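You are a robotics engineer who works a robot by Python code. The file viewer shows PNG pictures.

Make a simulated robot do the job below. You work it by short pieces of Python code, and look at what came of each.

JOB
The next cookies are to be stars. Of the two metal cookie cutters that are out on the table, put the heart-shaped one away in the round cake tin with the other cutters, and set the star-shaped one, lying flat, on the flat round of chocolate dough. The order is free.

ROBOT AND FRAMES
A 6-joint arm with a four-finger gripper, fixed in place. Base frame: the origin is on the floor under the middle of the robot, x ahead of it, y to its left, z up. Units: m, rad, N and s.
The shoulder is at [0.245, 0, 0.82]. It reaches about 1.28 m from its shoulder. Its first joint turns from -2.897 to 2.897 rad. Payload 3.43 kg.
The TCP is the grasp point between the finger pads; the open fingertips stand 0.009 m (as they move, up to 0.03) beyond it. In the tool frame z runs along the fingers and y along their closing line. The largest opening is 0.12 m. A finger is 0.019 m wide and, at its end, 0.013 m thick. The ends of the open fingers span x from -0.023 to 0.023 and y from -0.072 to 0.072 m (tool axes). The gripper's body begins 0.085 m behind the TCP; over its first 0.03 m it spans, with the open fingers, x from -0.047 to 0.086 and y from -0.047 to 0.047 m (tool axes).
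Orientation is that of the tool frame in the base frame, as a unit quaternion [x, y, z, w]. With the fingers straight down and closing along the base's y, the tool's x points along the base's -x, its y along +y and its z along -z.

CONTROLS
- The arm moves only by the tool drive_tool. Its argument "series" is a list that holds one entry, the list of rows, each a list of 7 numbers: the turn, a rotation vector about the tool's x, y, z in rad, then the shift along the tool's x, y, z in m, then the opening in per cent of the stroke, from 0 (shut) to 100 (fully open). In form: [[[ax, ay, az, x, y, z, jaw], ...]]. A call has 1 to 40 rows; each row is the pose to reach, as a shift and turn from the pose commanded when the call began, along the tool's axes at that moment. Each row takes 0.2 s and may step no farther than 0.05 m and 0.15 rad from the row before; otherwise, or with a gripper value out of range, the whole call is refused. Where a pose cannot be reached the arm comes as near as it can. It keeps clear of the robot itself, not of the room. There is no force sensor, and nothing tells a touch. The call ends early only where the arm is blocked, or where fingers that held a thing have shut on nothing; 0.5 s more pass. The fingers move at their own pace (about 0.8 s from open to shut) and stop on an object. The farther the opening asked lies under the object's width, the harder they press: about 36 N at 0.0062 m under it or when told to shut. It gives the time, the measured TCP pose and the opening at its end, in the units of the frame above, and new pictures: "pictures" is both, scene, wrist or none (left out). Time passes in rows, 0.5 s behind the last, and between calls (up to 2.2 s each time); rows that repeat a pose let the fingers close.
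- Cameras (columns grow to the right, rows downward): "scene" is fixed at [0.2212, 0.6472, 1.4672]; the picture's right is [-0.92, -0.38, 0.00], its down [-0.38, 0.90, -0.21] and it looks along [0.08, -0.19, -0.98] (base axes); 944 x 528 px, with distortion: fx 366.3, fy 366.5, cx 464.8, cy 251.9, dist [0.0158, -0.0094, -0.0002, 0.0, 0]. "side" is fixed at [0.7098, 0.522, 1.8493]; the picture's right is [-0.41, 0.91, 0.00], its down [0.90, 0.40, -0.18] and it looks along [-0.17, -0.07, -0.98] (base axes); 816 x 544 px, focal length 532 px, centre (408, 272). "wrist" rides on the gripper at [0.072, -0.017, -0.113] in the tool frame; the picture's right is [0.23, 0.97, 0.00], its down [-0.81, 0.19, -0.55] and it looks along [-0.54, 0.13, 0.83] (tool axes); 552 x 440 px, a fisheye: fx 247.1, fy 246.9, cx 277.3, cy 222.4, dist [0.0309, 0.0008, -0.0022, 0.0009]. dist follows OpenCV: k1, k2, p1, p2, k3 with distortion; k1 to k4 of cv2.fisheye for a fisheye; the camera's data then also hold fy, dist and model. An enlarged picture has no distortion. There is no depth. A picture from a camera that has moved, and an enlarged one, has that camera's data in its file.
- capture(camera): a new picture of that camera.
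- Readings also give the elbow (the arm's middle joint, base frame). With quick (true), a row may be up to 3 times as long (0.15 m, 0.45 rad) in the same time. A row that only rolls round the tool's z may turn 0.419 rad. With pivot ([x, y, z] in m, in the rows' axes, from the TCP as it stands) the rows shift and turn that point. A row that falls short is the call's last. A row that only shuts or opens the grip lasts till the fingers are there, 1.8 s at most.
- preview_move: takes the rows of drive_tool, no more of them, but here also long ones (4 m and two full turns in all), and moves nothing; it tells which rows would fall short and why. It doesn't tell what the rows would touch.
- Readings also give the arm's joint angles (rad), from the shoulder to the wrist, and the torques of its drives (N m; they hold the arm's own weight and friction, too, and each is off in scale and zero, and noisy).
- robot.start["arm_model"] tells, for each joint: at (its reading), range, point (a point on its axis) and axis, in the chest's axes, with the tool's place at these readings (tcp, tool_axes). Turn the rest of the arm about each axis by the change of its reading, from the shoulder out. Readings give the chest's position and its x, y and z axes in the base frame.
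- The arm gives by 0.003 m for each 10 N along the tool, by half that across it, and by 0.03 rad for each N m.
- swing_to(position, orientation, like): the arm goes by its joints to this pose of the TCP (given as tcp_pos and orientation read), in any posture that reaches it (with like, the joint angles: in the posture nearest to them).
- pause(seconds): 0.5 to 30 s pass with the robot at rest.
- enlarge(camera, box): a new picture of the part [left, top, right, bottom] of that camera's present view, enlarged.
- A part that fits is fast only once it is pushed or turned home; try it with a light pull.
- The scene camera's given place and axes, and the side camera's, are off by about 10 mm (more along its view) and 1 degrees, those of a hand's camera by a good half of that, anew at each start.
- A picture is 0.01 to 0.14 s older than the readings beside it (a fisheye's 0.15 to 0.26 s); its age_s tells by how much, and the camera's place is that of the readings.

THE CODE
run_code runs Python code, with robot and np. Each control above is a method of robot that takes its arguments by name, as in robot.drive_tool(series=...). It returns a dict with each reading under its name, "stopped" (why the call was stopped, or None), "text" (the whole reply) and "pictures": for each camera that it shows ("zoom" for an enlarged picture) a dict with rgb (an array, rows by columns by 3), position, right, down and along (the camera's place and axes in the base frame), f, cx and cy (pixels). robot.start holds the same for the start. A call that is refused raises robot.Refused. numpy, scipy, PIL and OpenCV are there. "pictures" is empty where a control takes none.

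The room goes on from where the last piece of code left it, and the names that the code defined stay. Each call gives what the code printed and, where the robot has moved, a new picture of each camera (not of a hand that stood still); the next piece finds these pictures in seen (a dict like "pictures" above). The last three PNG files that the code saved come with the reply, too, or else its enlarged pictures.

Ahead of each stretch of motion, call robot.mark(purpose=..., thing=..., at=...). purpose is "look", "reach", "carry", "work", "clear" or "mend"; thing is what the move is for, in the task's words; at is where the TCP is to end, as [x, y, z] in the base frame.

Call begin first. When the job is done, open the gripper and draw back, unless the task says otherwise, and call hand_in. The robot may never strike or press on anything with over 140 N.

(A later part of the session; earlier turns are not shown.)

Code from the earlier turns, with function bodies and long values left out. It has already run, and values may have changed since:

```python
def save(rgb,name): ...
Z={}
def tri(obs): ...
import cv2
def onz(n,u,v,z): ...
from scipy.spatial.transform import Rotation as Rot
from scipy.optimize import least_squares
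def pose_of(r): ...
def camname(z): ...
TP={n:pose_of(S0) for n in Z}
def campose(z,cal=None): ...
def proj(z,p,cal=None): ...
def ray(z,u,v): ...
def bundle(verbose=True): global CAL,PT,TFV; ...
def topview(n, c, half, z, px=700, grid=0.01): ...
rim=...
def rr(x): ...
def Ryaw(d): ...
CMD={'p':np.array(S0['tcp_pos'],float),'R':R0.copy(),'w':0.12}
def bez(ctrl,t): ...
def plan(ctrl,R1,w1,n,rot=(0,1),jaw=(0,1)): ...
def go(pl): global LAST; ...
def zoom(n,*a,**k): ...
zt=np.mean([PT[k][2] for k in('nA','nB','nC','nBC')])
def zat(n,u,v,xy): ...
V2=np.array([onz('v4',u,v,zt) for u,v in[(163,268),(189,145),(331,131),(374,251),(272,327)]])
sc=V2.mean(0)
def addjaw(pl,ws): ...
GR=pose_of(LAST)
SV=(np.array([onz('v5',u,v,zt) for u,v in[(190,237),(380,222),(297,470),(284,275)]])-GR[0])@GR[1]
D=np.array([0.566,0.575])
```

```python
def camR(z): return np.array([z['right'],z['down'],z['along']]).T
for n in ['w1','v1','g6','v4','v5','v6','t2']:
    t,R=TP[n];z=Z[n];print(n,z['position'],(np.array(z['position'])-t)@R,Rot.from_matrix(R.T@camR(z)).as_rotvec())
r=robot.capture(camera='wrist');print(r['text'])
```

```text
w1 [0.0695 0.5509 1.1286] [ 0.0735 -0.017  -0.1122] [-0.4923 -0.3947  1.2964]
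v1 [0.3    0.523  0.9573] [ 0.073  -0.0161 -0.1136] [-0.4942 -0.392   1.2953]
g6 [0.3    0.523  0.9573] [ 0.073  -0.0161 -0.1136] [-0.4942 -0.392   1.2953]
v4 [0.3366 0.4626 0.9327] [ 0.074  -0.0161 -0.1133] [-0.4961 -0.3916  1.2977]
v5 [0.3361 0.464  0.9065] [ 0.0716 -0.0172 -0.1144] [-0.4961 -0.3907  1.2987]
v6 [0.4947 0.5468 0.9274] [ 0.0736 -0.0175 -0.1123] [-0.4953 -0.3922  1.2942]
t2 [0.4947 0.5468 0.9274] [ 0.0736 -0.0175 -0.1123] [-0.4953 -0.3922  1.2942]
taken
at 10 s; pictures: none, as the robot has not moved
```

```python
robot.mark(purpose='carry',thing='star-shaped cookie cutter',at=[0.566,0.575,0.799])
go(plan([CMD['p']+[0,0,-0.0161]],Ryaw(8),0.027,4))
zoom('v7','wrist',285,185,170);zoom('d5','scene',315,224,120)
```

```text
t: 11.4
tcp_pos: [0.5641, 0.5747, 0.7995]
orientation: [-0.071, 0.997, 0.002, 0.001]
opening: 0.0314
joint angles: [-1.08, 0.361, 0.0, 2.135, -0.012, 1.559, 0.937]
joint torques: [0.44, -40.29, -0.22, -14.43, 0.07, 0.1, -0.07]
elbow: [0.3284, 0.158, 1.2865]
joints allow a turn about the tool's z of: [2.094, -3.84]
chest position: [0.2558, 0.0, 0.8169]
chest axes: [[0.9999, 0.0, -0.0133], [0.0, 1.0, -0.0001], [0.0133, 0.0001, 0.9999]]
err [-0.0019 -0.0003  0.0006] [ 0.0041 -0.0017  0.0026] None
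v7 {'f': 728.1, 'cx': 248.7, 'cy': 400.9, 'rgb': (552, 552, 3)}
d5 {'f': 2854.2, 'cx': 1635.0, 'cy': 478.2, 'rgb': (523, 944, 3)}
at 11 s; pictures: scene, wrist, side, v7.png, d5.png
```

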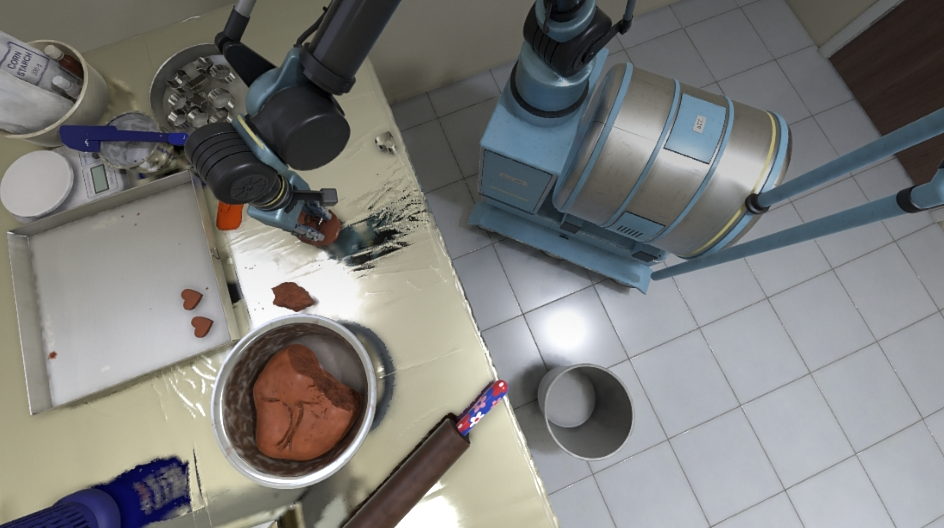

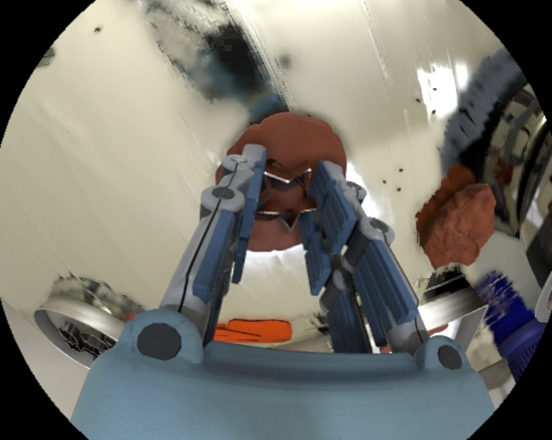

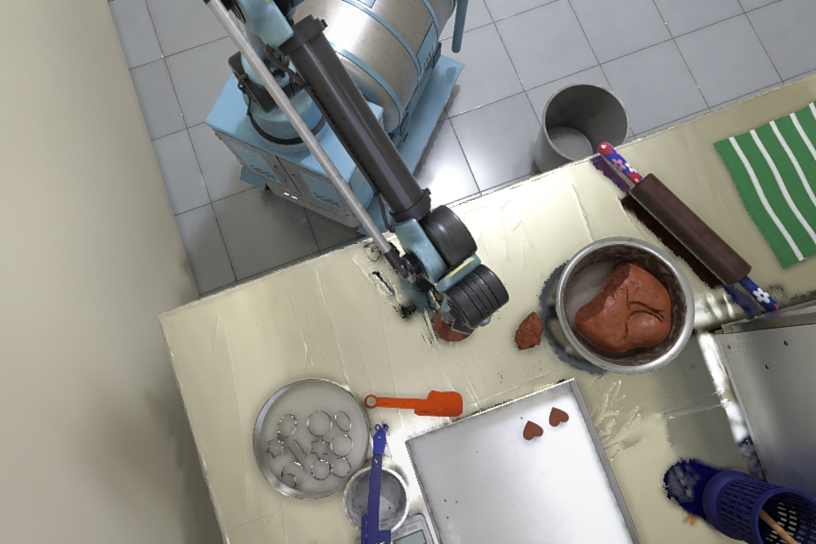

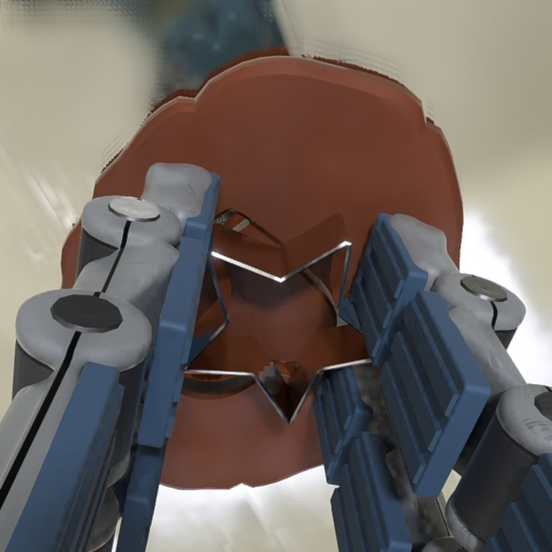

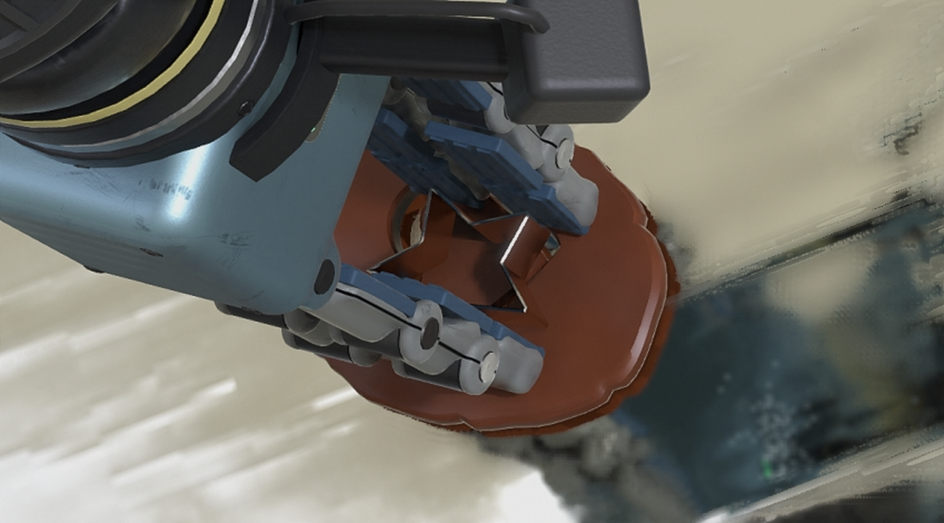

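```python
HO=np.array([onz('h2',u,v,0.7763) for u,v in[(294,215),(340,188),(400,162),(445,151),(480,156),(505,180),(513,210),(503,240),(480,261),(459,271),(469,300),(469,335),(455,362),(425,374),(395,371),(365,348),(335,305),(310,258)]])
ax=HO[9]-HO[0];ax/=np.linalg.norm(ax);px=np.array([-ax[1],ax[0],0]);print(np.c_[(HO-HO[0])@ax,(HO-HO[0])@px].T)
hyaw=np.degrees(np.arctan2(ax[1],ax[0]))-90
HL=((HO-HO[0])@ax).max();hc=HO[0]+ax*(HL+0.004)/2;print(hc,hyaw,HL)
robot.mark(purpose='clear',thing='star-shaped cookie cutter',at=[0.565,0.575,0.835])
rows0=[[0,0,0,0,0,0,w/0.12*100] for w in(0.036,0.046,0.056)]
CMD['w']=0.056;CMD['p']=CMD['p']+[-0.001,0,0]
rows,end=plan([CMD['p']+[0,0,0.036]],Ryaw(8),0.056,3)
go((rows0+rows,end))
zoom('v8','wrist',285,185,170)
robot.mark(purpose='reach',thing='heart-shaped cookie cutter',at=[float(hc[0]),float(hc[1]),0.793])
go(plan([CMD['p']+[0,-0.02,0.025],[hc[0],hc[1],0.87],[hc[0],hc[1],0.818]],Ryaw(hyaw),0.056,9))
zoom('v9','wrist',285,195,150);zoom('d6','scene',315,224,120)
```

```text
[[ 0.      0.0061  0.0146  0.0215  0.0277  0.0334  0.0366  0.0367  0.0342
   0.0312  0.0347  0.0368  0.0361  0.0318  0.0266  0.0202  0.0125  0.0054]
 [ 0.      0.0073  0.0153  0.0198  0.021   0.0183  0.0136  0.0079  0.0029
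   0.     -0.0044 -0.0104 -0.0158 -0.0196 -0.0208 -0.0186 -0.013  -0.0064]]
[0.515  0.3558 0.7763] 5.073464906238243 0.03684662046733244
t: 13.3
tcp_pos: [0.5649, 0.5744, 0.8351]
orientation: [-0.069, 0.998, -0.002, 0.001]
opening: 0.0558
joint angles: [-1.082, 0.326, 0.0, 2.056, -0.016, 1.566, 0.942]
joint torques: [0.44, -39.41, 0.38, -14.56, -0.08, -0.13, 0.03]
elbow: [0.3176, 0.1407, 1.2922]
joints allow a turn about the tool's z of: [2.094, -3.84]
chest position: [0.2558, 0.0, 0.8168]
chest axes: [[0.9999, 0.0, -0.0133], [0.0, 1.0, -0.0001], [0.0133, 0.0001, 0.9999]]
err [-0.0001 -0.0006  0.0002] [-0.0038 -0.0023 -0.0016] None
v8 {'f': 728.1, 'cx': 248.7, 'cy': 400.9, 'rgb': (552, 552, 3)}
t: 15.5
tcp_pos: [0.5138, 0.3549, 0.8168]
orientation: [-0.045, 0.999, -0.001, -0.001]
opening: 0.0558
joint angles: [-0.944, -0.051, 0.0, 2.173, -0.01, 1.566, 0.855]
joint torques: [0.33, -19.62, 0.84, -15.04, -0.11, -0.18, -0.08]
elbow: [0.2298, -0.0191, 1.3186]
joints allow a turn about the tool's z of: [2.094, -3.84]
chest position: [0.2557, 0.0, 0.8169]
chest axes: [[0.9999, 0.0, -0.0132], [0.0, 1.0, 0.0], [0.0132, 0.0, 0.9999]]
err [-0.0012 -0.0009 -0.0012] [-0.0021  0.0019  0.0015] None
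v9 {'f': 848.6, 'cx': 245.8, 'cy': 379.5, 'rgb': (552, 552, 3)}
d6 {'f': 2854.2, 'cx': 1635.0, 'cy': 478.2, 'rgb': (523, 944, 3)}
at 16 s; pictures: scene, wrist, side, v8.png, v9.png, d6.png
```

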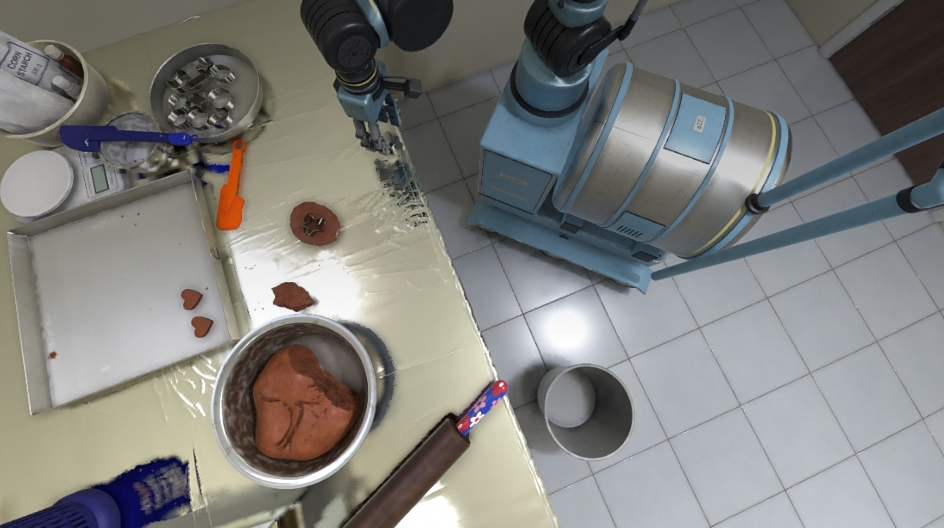

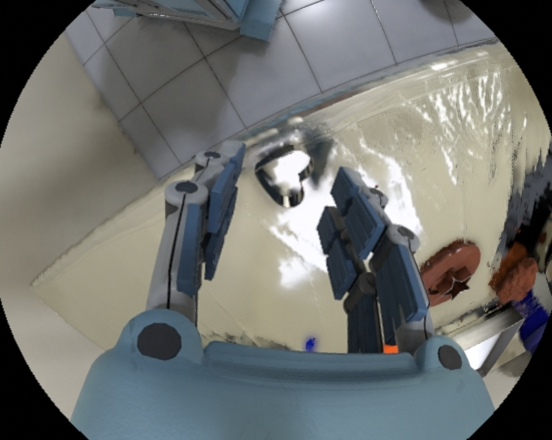

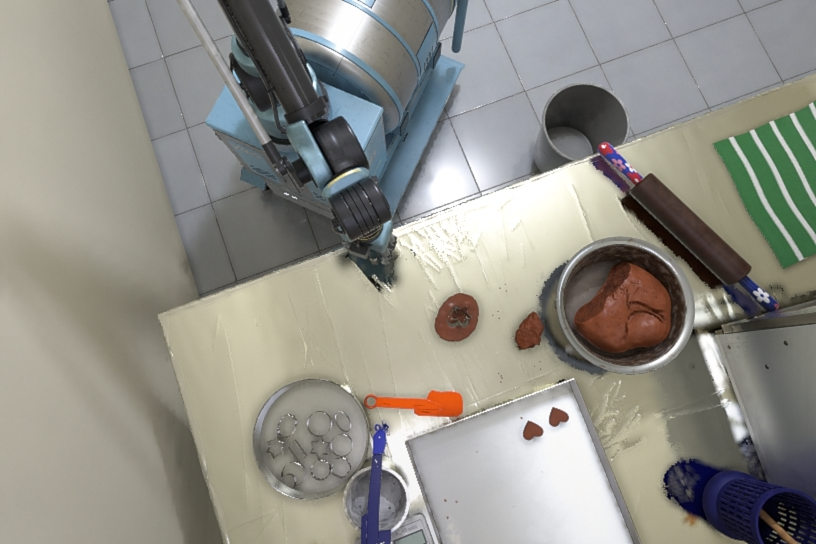

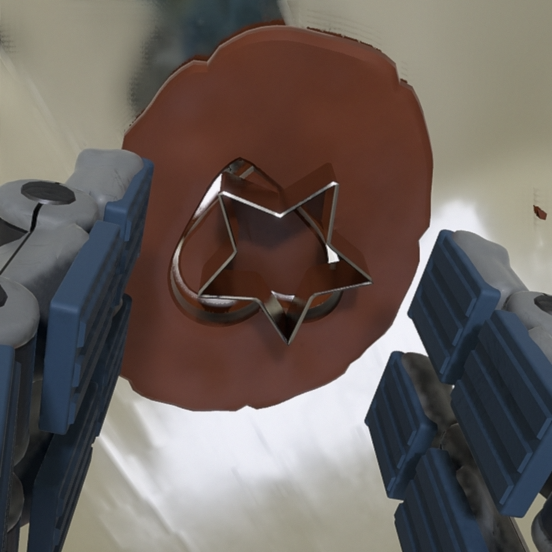

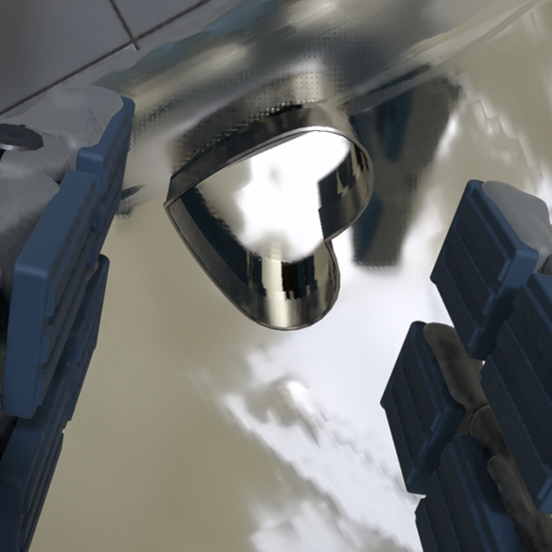

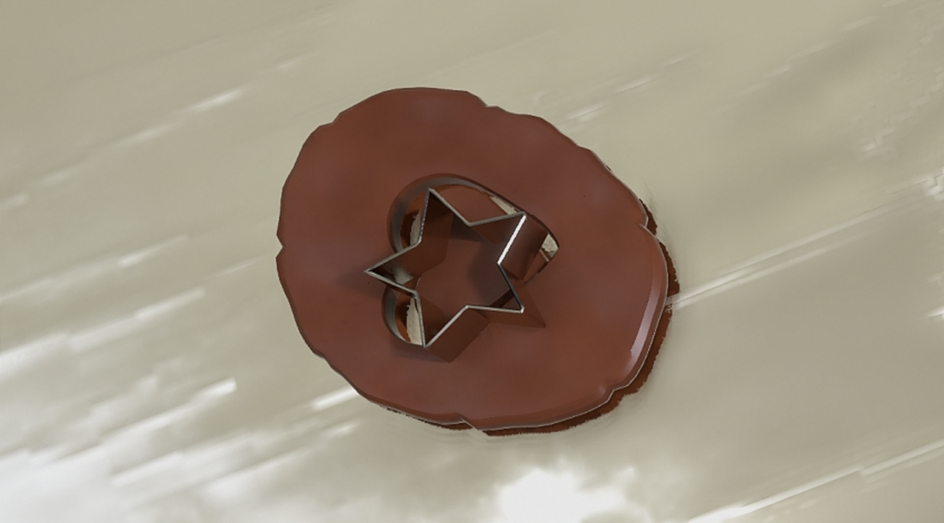

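```python
OFF=np.mean([(np.array(Z[n]['position'])-TP[n][0])@TP[n][1] for n in ['w1','v1','v4','v5','v6','v7','v8','v9']],0)
ROFF=Rot.from_matrix([TP[n][1].T@camR(Z[n]) for n in ['w1','v1','v4','v5','v6','v7','v8','v9']]).mean().as_matrix();print(OFF)
def tcp_from(n):
    R=camR(Z[n])@ROFF.T;return np.array(Z[n]['position'])-R@OFF,R
t,R=tcp_from('v9');print(t)
H=np.array([onz('v9',u,v,0.7763) for u,v in[(164,206),(329,240),(372,175),(340,285)]]);print(H,(H-t)@R)
zoom('c2','side',315,437,217);zoom('t3','scene',207,95,230)
rim2=rim+[('t2',92,225),('t2',200,177),('t2',330,184),('t2',440,220),('t2',150,299),('t2',290,349)]
s=least_squares(lambda x:[np.linalg.norm(onz(*o,x[2])[:2]-x[:2])-x[3] for o in rim],[0.9,0.41,0.81,0.11]);print(s.x,s.fun);TIN=s.x
print([np.round(np.linalg.norm(onz(*o,TIN[2])[:2]-TIN[:2])-TIN[3],4) for o in rim2[-6:]])
for o in[('c',205,280),('c',400,68),('c',400,477),('t1',520,101),('t1',297,275),('t1',640,139)]: print(np.linalg.norm(onz(*o,0.763)[:2]-TIN[:2]))
print(tri([('c',425,220),('t1',522,274),('t2',361,246)]),tri([('c',303,231),('t1',528,166),('t2',253,255)]))
im,f=topview('c2',[0.855,0.375],0.085,0.781,px=850,grid=0.01)
th=np.linspace(0,2*np.pi,200)
cv2.polylines(im,[np.array([f(TIN[:2]+0.104*np.array([np.cos(a),np.sin(a)])) for a in th])],True,(255,0,0),1)
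def foot(c,yaw,w):
    R=Ryaw(yaw)[:2,:2];return [np.array([c+R@np.array([x,s*y]) for x,y in[(-.0235,0.016),(.0235,0.016),(.0235,w/2+.013),(-.0235,w/2+.013)]]) for s in(1,-1)]
TC=np.array([0.8445,0.3635]);TY=38
for q in foot(TC,TY,0.046): cv2.polylines(im,[np.array([f(p) for p in q])],True,(0,160,0),2)
hq=(HO-hc)@Ryaw(hyaw)@Ryaw(TY).T
cv2.polylines(im,[np.array([f(p[:2]+TC) for p in hq])],True,(255,0,255),2)
save(im,'tt.png')
```

```text
[ 0.0725 -0.0168 -0.1133]
[0.5152 0.3554 0.8173]
[[0.5169 0.3352 0.7763]
 [0.5136 0.3667 0.7763]
 [0.4992 0.3694 0.7763]
 [0.5219 0.3723 0.7763]] [[-0.     -0.0203  0.041 ]
 [ 0.0004  0.0115  0.041 ]
 [ 0.0145  0.0154  0.041 ]
 [-0.0083  0.0163  0.0409]]
c2 {'f': 2000.2, 'cx': 757.7, 'cy': -348.5, 'rgb': (544, 816, 3)}
t3 {'f': 1494.8, 'cx': 1519.0, 'cy': 897.8, 'rgb': (523, 944, 3)}
[0.9022 0.407  0.7921 0.1113] [ 0.0009  0.0004 -0.0008 -0.0002 -0.0004 -0.0011 -0.001   0.001   0.0014
  0.0008  0.0003  0.     -0.001  -0.001   0.0005]
[np.float64(-0.0025), np.float64(-0.0001), np.float64(0.005), np.float64(0.0013), np.float64(0.0023), np.float64(0.0)]
0.10484235480021536
0.10186696164328808
0.10535464423597693
0.10700395760713044
0.10852179682746929
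0.10477350446622322
(array([0.8746, 0.4081, 0.7803]), [np.float64(0.0006899692814864233), np.float64(0.001072213302303099), np.float64(0.0009762061934571023)]) (array([0.9051, 0.3523, 0.7806]), [np.float64(0.0010697910435970926), np.float64(0.0009435882200416518), np.float64(0.00043848006561793447)])
at 16 s; pictures: c2.png, t3.png, tt.png
```

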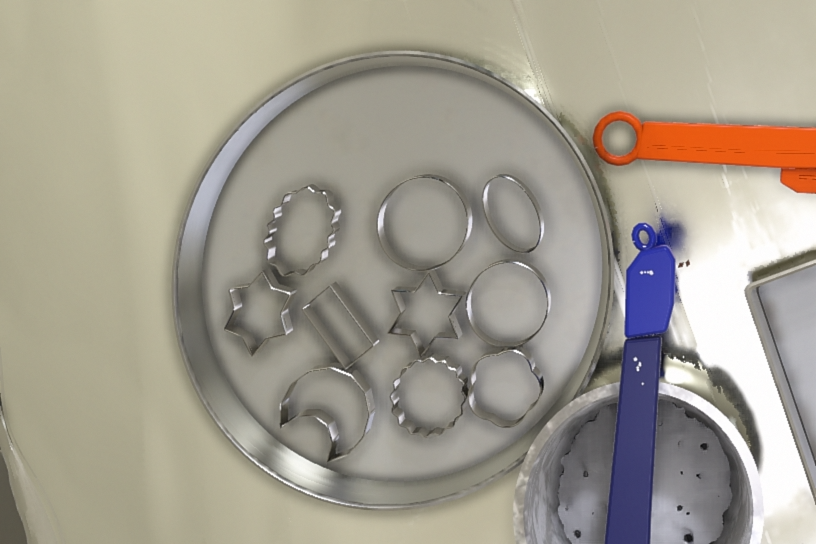

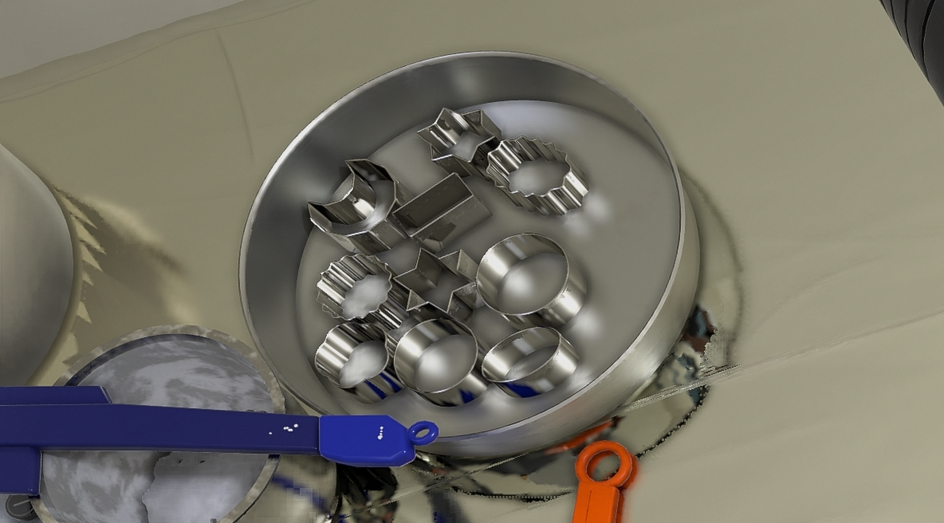

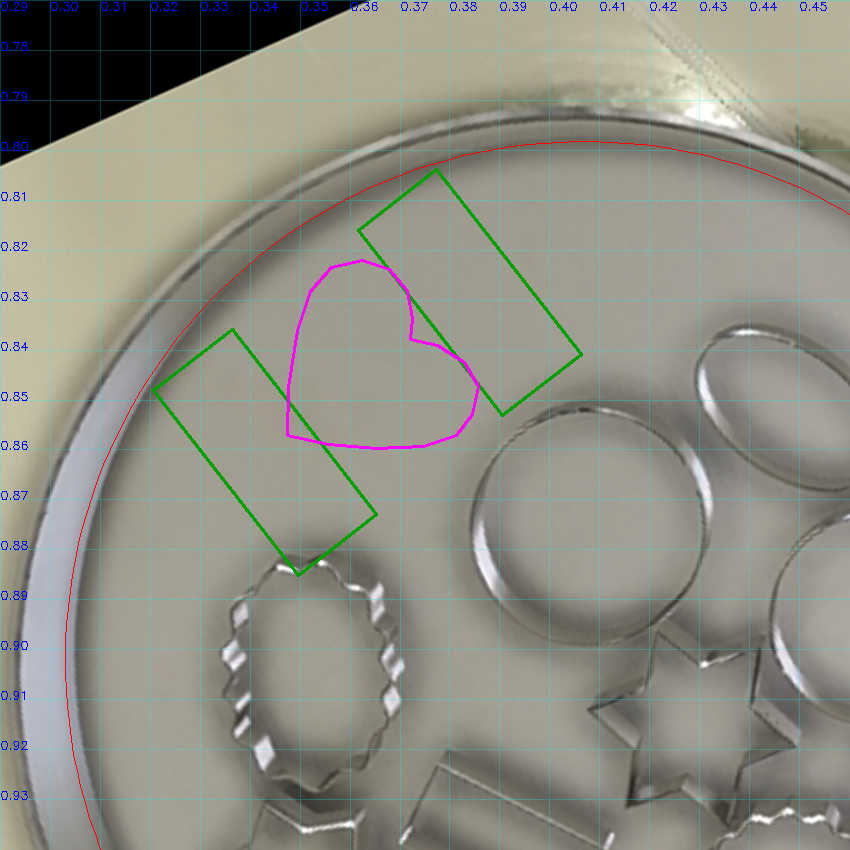

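```python
def px2w(u,v): return np.array([0.855-0.085+v/849*0.17,0.375-0.085+u/849*0.17])
obs=[px2w(592,524)+0.0242*np.array([np.cos(a),np.sin(a)]) for a in th]
obs+=[px2w(*p) for p in[(280,563),(320,561),(340,580),(352,588),(376,591),(386,625),(402,665),(245,595),(228,630),(222,660),(262,582),(300,567),(695,370),(700,345),(720,329),(745,324),(780,328),(700,400),(720,435)]]
obs=np.array(obs)
def clear(x,w=0.040,det=False):
    c=x[:2];R=Ryaw(x[2])[:2,:2];q=np.abs((obs-c)@R)-[0.023,w/2+0.013]
    d1=(np.linalg.norm(np.maximum(q,0),axis=1)+np.minimum(q.max(1),0)).min()
    cs=np.array([c+R@[sx*0.023,sy*(w/2+.013)] for sx in(1,-1) for sy in(1,-1)])
    d2=0.105-np.linalg.norm(cs-TIN[:2],axis=1).max()
    return (d1,d2) if det else min(d1,d2)
from scipy.optimize import minimize
for y in list(range(0,65,5))+[110,120,130,140]:
    b=min((minimize(lambda c:-clear([c[0],c[1],y]),c0,method='Nelder-Mead',options={'initial_simplex':np.array(c0)+[[0,0],[.003,0],[0,.003]],'xatol':1e-5,'fatol':1e-6}) for c0 in([.84,.37],[.83,.39],[.85,.355])),key=lambda s:s.fun)
    print(y,b.x,round(-b.fun,4))
```

```text
0 [0.8285 0.397 ] -0.0008
5 [0.8287 0.3946] 0.0001
10 [0.8289 0.3919] 0.001
15 [0.8299 0.3876] 0.0017
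20 [0.8323 0.3815] 0.0021
25 [0.8352 0.3758] 0.0026
30 [0.8388 0.3704] 0.0032
35 [0.8424 0.3651] 0.0034
40 [0.8431 0.3682] 0.0031
45 [0.845  0.3677] 0.0029
50 [0.8466 0.3669] 0.0026
55 [0.8473 0.3678] 0.0021
60 [0.8489 0.3668] 0.0019
110 [0.8511 0.3585] -0.0052
120 [0.8503 0.3574] -0.0053
130 [0.8461 0.3599] -0.0038
140 [0.8549 0.3534] -0.0024
at 16 s; pictures: none, as the robot has not moved
```

```python
CMD['p']=(t+CMD['p']+pose_of(LAST)[0])/3
robot.mark(purpose='reach',thing='heart-shaped cookie cutter',at=[float(hc[0]),float(hc[1]),0.793])
go(addjaw(plan([[CMD['p'][0],CMD['p'][1],0.7932]],Ryaw(5.3),0.052,4),[0.042,0.035,0.0285,0.0285]))
zoom('v10','wrist',285,185,130);print(tcp_from('v10')[0])
```

```text
t: 18.4
tcp_pos: [0.5147, 0.3564, 0.7949]
orientation: [-0.045, 0.999, 0.001, 0.001]
opening: 0.0335
joint angles: [-0.944, -0.017, 0.0, 2.241, -0.01, 1.56, 0.853]
joint torques: [0.58, -21.52, 0.36, -12.99, -0.33, 0.11, -0.09]
elbow: [0.2407, -0.0078, 1.3189]
joints allow a turn about the tool's z of: [2.094, -3.84]
chest position: [0.2557, 0.0, 0.8169]
chest axes: [[0.9999, 0.0, -0.0132], [0.0, 1.0, 0.0], [0.0132, 0.0, 0.9999]]
err [0.     0.001  0.0017] [ 0.0021 -0.0019 -0.0025] None
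v10 {'f': 984.1, 'cx': 241.7, 'cy': 436.6, 'rgb': (552, 552, 3)}
[0.5166 0.3554 0.7939]
at 18 s; pictures: scene, wrist, side, v10.png
```

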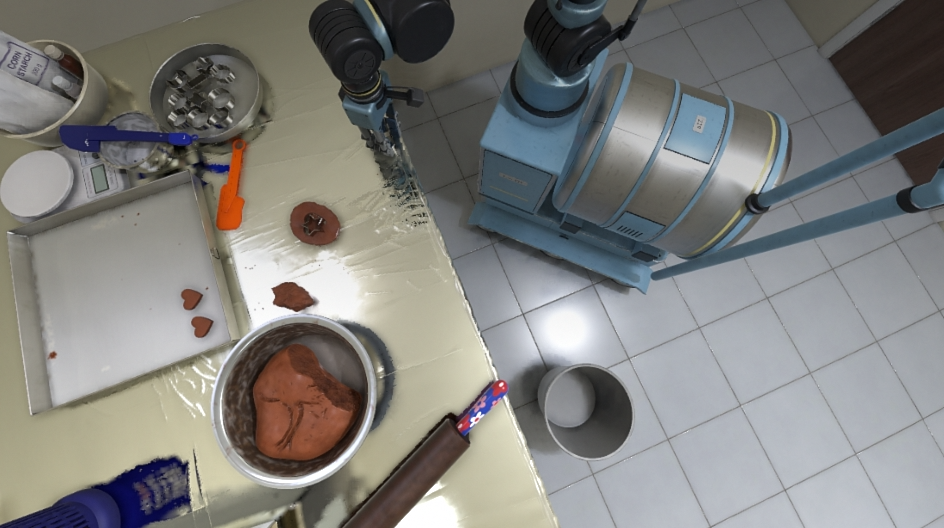

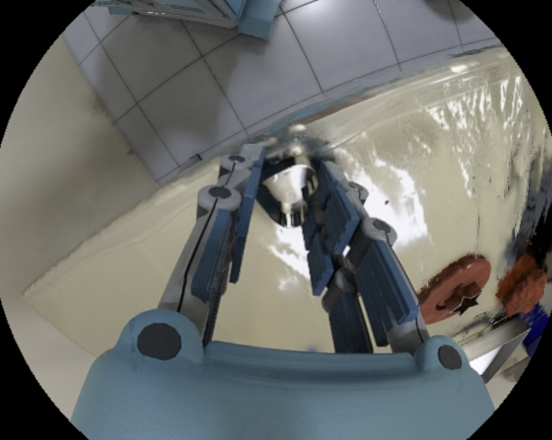

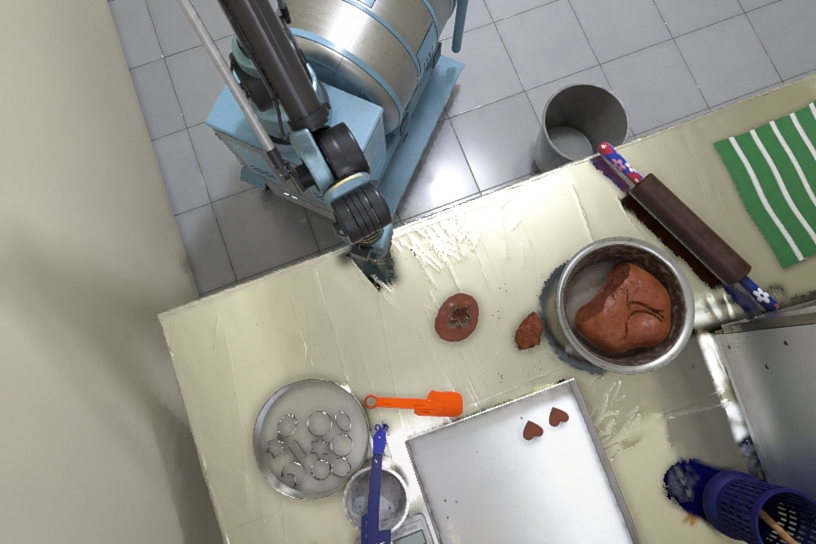

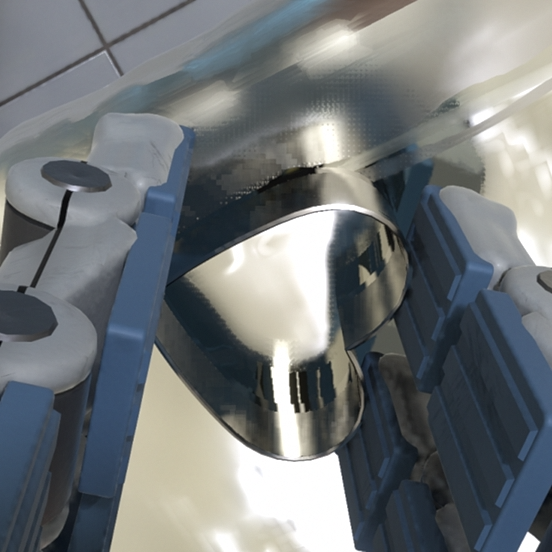

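```python
GH=(tcp_from('v10')[0]+pose_of(LAST)[0]+CMD['p'])/3;CMD['p']=GH.copy()
TC=np.array([0.8408,0.3675]);TY=33
pl=plan([[GH[0],GH[1],0.91],[TC[0],TC[1],0.94],[TC[0],TC[1],0.836]],Ryaw(TY),0.0285,14,rot=(0.15,0.85))
pv=robot.preview_move(series=[pl[0]]);print(pv['text'])
assert 'every row' in pv['text']
robot.mark(purpose='carry',thing='heart-shaped cookie cutter',at=[float(TC[0]),float(TC[1]),0.796])
go(pl)
zoom('v11','wrist',285,200,230);zoom('t4','scene',225,95,150);zoom('c3','side',315,420,160);print(tcp_from('v11')[0])
```

```text
every row is in reach
t: 21.7
tcp_pos: [0.8402, 0.3667, 0.8353]
orientation: [-0.283, 0.959, 0.001, -0.001]
opening: 0.0335
joint angles: [-0.562, 0.391, 0.0, 2.018, -0.005, 1.56, -0.01]
joint torques: [-0.5, -42.72, 0.9, -16.05, -0.11, -0.12, -0.05]
elbow: [0.4051, 0.1015, 1.28]
joints allow a turn about the tool's z of: [2.967, -2.967]
chest position: [0.2559, 0.0, 0.8168]
chest axes: [[0.9999, 0.0, -0.0134], [0.0, 1.0, -0.0001], [0.0134, 0.0001, 0.9999]]
err [-0.0006 -0.0008 -0.0007] [ 0.0013  0.0025 -0.002 ] None
v11 {'f': 513.9, 'cx': 254.5, 'cy': 334.1, 'rgb': (552, 552, 3)}
t4 {'f': 2297.4, 'cx': 1966.6, 'cy': 1238.7, 'rgb': (523, 944, 3)}
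c3 {'f': 2712.7, 'cx': 882.3, 'cy': -482.8, 'rgb': (544, 816, 3)}
[0.8411 0.3661 0.8357]
at 22 s; pictures: scene, wrist, side, v11.png, t4.png, c3.png
```

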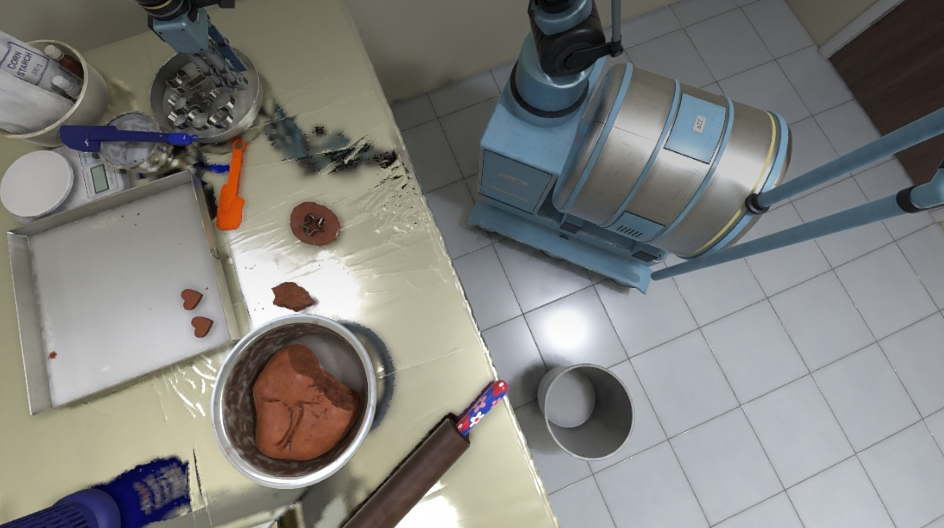

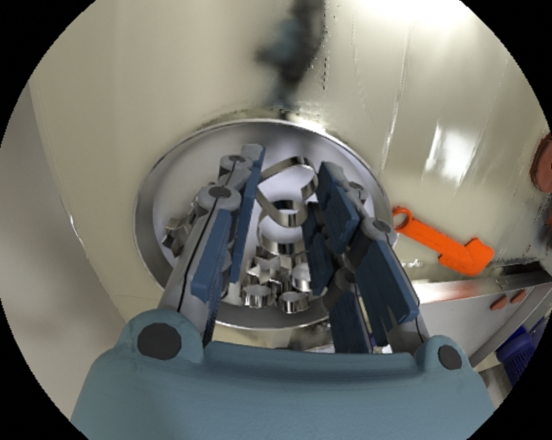

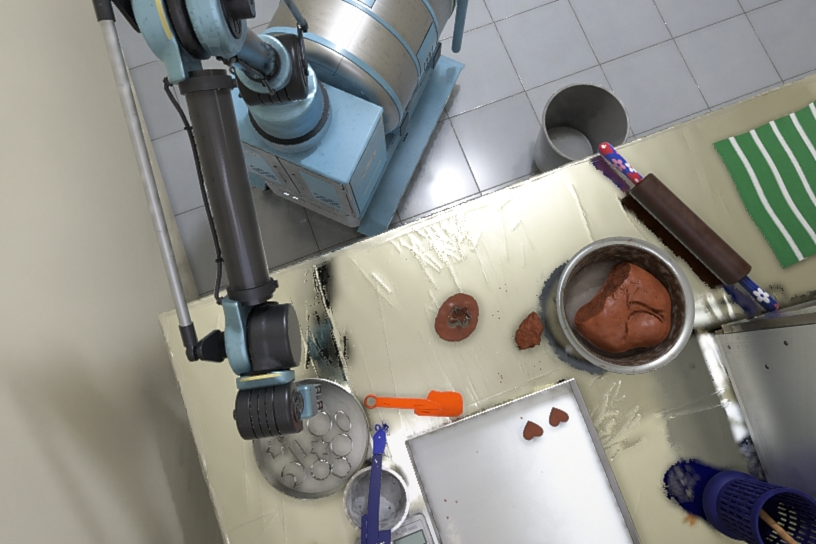

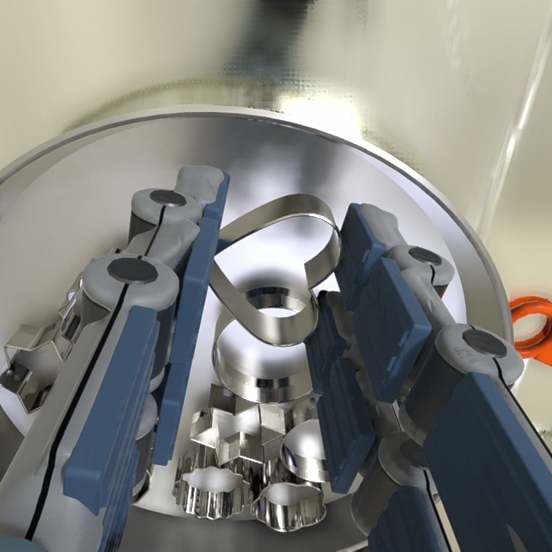

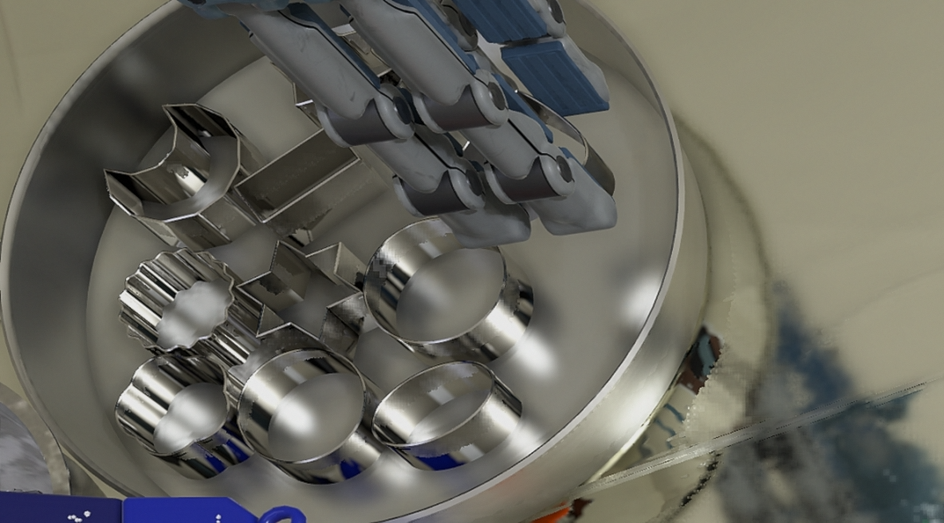

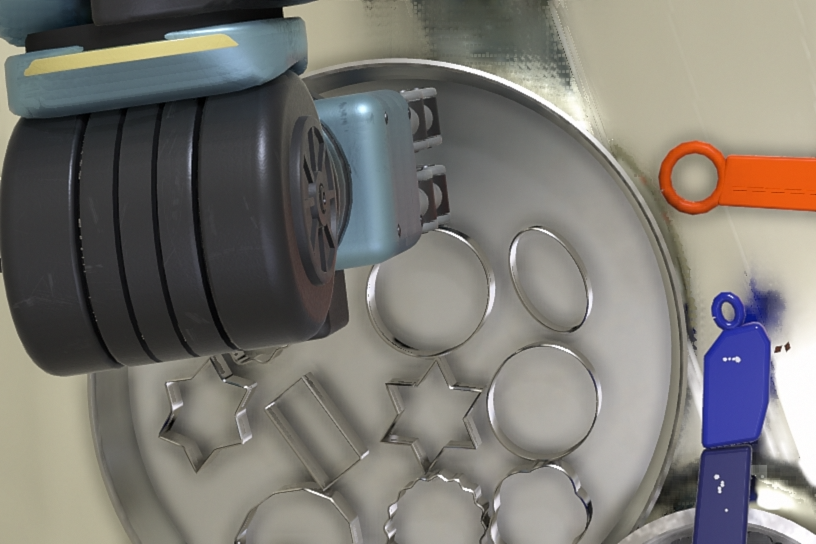

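```python
z=Z['v11'];im=cv2.resize(z['rgb'],None,fx=2,fy=2,interpolation=cv2.INTER_CUBIC)
def circ(c,r,zz): return np.c_[c[0]+r*np.cos(th),c[1]+r*np.sin(th),np.full(len(th),zz)]
def dr(pts,col): cv2.polylines(im,[np.round(proj(z,pts)*2).astype(np.int32)],True,col,1)
dr(circ(TIN,TIN[3],TIN[2]),(255,0,0));dr(circ(TIN,0.105,0.763),(255,120,0));dr(circ(px2w(592,524),0.0242,0.7805),(0,200,0))
for p in obs[200:]: cv2.circle(im,tuple(int(a) for a in proj(z,[*p,0.7805])*2),2,(0,200,0),-1)
save(im,'ov.png')
print(tri([('v11',4,347),('c3',160,434)]),tri([('v11',4,347),('c3',166,382)]),tri([('v11',29,413),('c3',198,471)]))
print(tri([('v11',211,407),('c3',388,384),('t4',339,242)]),tri([('v11',259,405),('c3',437,359)]))
# finger tips seen from the scene camera vs. expected
t=(tcp_from('v11')[0]+pose_of(LAST)[0]+CMD['p'])/3;R=Ryaw(TY);print(t)
print(proj(Z['t4'],t+R@[0.023,-0.0168,0.028]),proj(Z['t4'],t+R@[0.0243,0.029,-0.0015]))
print(clear([*t[:2],TY],0.041,True))
```

```text
(array([0.9693, 0.3336, 0.7578]), [np.float64(0.00039140527280568575), np.float64(0.00039140527280572126)]) (array([0.9455, 0.3314, 0.7836]), [np.float64(0.0006425000374416395), np.float64(0.0006425000374415017)]) (array([0.9697, 0.3568, 0.782 ]), [np.float64(0.0005687581176644485), np.float64(0.0005687581176645425)])
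(array([0.9124, 0.4082, 0.7812]), [np.float64(0.0007722523003837185), np.float64(0.0008380905317435533), np.float64(0.0001330758369832873)]) (array([0.8968, 0.4214, 0.7814]), [np.float64(0.0009951579950711184), np.float64(0.0009951579950708794)])
[0.8407 0.3668 0.8357]
[605.693 108.122] [564.0692 168.9847]
(np.float64(0.004254135870389881), np.float64(0.002764360867573132))
at 22 s; pictures: ov.png
```

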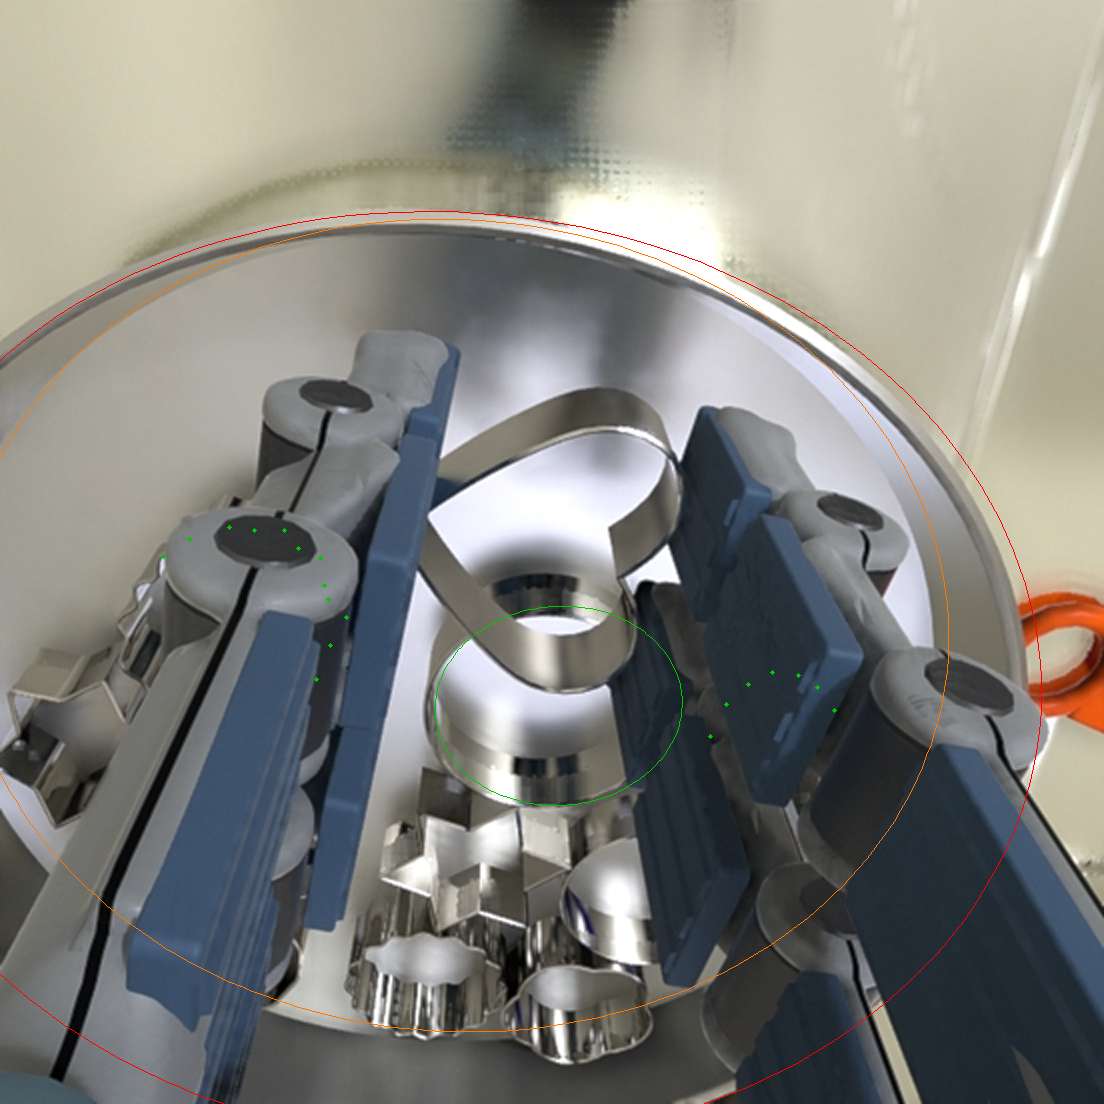

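```python
zoom('v12','wrist',180,235,50);zoom('t5','scene',210,95,70);zoom('v13','wrist',280,250,70)
p=onz('v11',4,347,0.7812);print(p,zat('v11',22,325,p))
```

```text
v12 {'f': 2059.2, 'cx': 1139.2, 'cy': 161.3, 'rgb': (552, 552, 3)}
t5 {'f': 4907.2, 'cx': 3863.0, 'cy': 2347.8, 'rgb': (523, 944, 3)}
v13 {'f': 1904.7, 'cx': 254.1, 'cy': 57.6, 'rgb': (552, 552, 3)}
[0.948  0.331  0.7812] [0.9479 0.3319 0.7647]
at 22 s; pictures: v12.png, t5.png, v13.png
```

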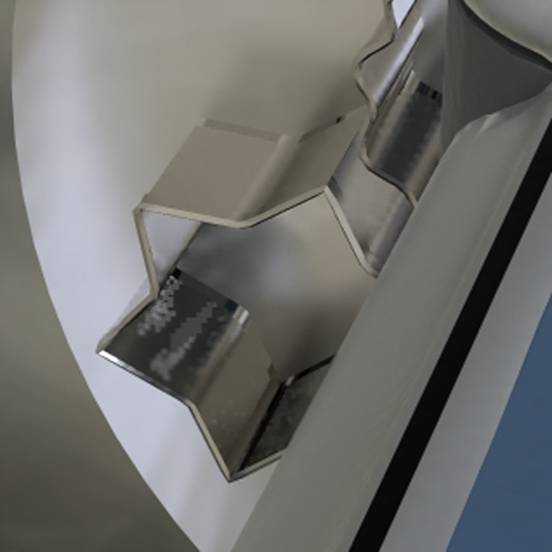

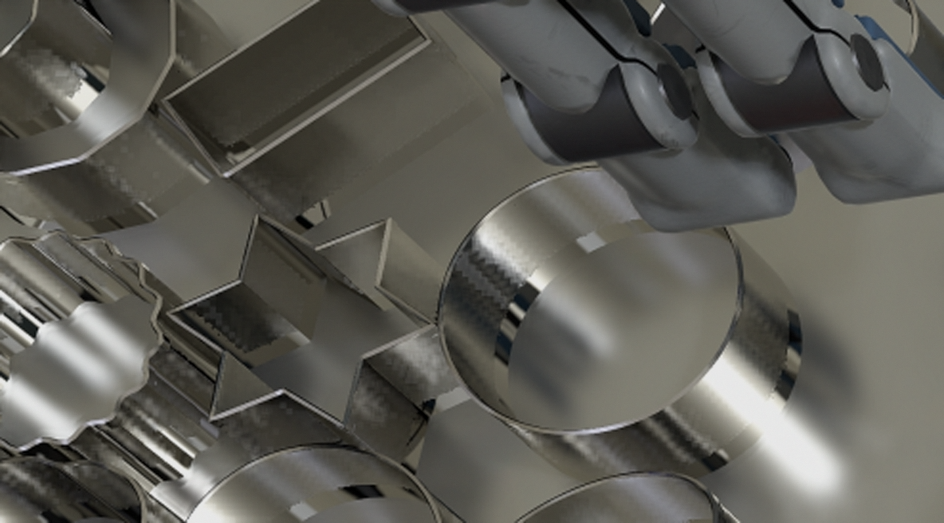

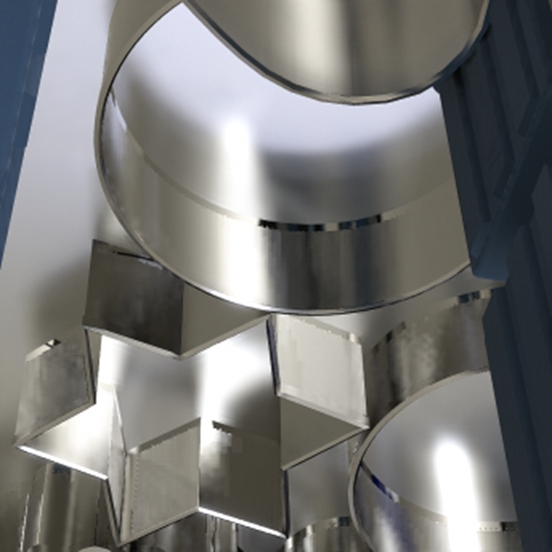

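```python
for n,a,b in[('v12',(135,209),(200,119)),('v13',(83,325),(93,239)),('v13',(14,446),(25,355)),('v13',(320,311),(317,225))]:
    p=onz(n,*a,0.7812);print(p,zat(n,*b,p))
print(tri([('v13',83,325),('t5',389,218),('c3',388,384)]),tri([('v13',14,446),('t5',255,214),('c3',384,441)]))
print(tri([('v13',83,325),('t5',389,218)]),tri([('v13',14,446),('t5',255,214)]))
p=onz('t5',389,218,0.7812);print(GH)
```

```text
[0.9476 0.3307 0.7812] [0.9476 0.3309 0.765 ]
[0.9136 0.4068 0.7812] [0.9135 0.4069 0.7659]
[0.9335 0.4142 0.7812] [0.9336 0.414  0.7655]
[0.8929 0.4239 0.7812] [0.8928 0.424  0.7659]
(array([0.9129, 0.4078, 0.7805]), [np.float64(0.0012801069984751886), np.float64(0.00023095603707430984), np.float64(0.0013565308430666546)]) (array([0.9324, 0.4154, 0.7807]), [np.float64(0.0016250822438719956), np.float64(8.258977084090928e-05), np.float64(0.0016924141809439824)])
(array([0.9141, 0.4073, 0.7798]), [np.float64(0.0004263214761503378), np.float64(0.000426321476150421)]) (array([0.9342, 0.4149, 0.7797]), [np.float64(0.00043249636243433817), np.float64(0.0004324963624341275)])
[0.5153 0.3557 0.794 ]
at 22 s; pictures: none, as the robot has not moved
```

```python
CMD['p']=t.copy()
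robot.mark(purpose='carry',thing='heart-shaped cookie cutter',at=[0.8422,0.3666,0.7985])
go(plan([[0.8422,0.3666,0.825],[0.8422,0.3666,0.7985]],Ryaw(TY),0.0285,6))
zoom('v14','wrist',285,200,230);zoom('t6','scene',225,95,150);zoom('c4','side',315,420,160);print(tcp_from('v14')[0])
```

```text
t: 23.2
tcp_pos: [0.8406, 0.3675, 0.7983]
orientation: [-0.283, 0.959, 0.001, -0.001]
opening: 0.0335
joint angles: [-0.56, 0.428, 0.0, 2.094, -0.005, 1.56, -0.012]
joint torques: [1.26, -43.8, 0.71, -15.65, -0.25, -0.19, -0.08]
elbow: [0.4185, 0.1109, 1.2712]
joints allow a turn about the tool's z of: [2.967, -2.967]
chest position: [0.2558, 0.0, 0.8168]
chest axes: [[0.9999, 0.0, -0.0134], [0.0, 1.0, -0.0001], [0.0134, 0.0001, 0.9999]]
err [-0.0016  0.0009 -0.0002] [ 0.0013  0.0025 -0.002 ] None
v14 {'f': 513.9, 'cx': 254.5, 'cy': 334.1, 'rgb': (552, 552, 3)}
t6 {'f': 2297.4, 'cx': 1966.6, 'cy': 1238.7, 'rgb': (523, 944, 3)}
c4 {'f': 2712.7, 'cx': 882.3, 'cy': -482.8, 'rgb': (544, 816, 3)}
[0.8423 0.3663 0.799 ]
at 23 s; pictures: scene, wrist, side, v14.png, t6.png, c4.png
```

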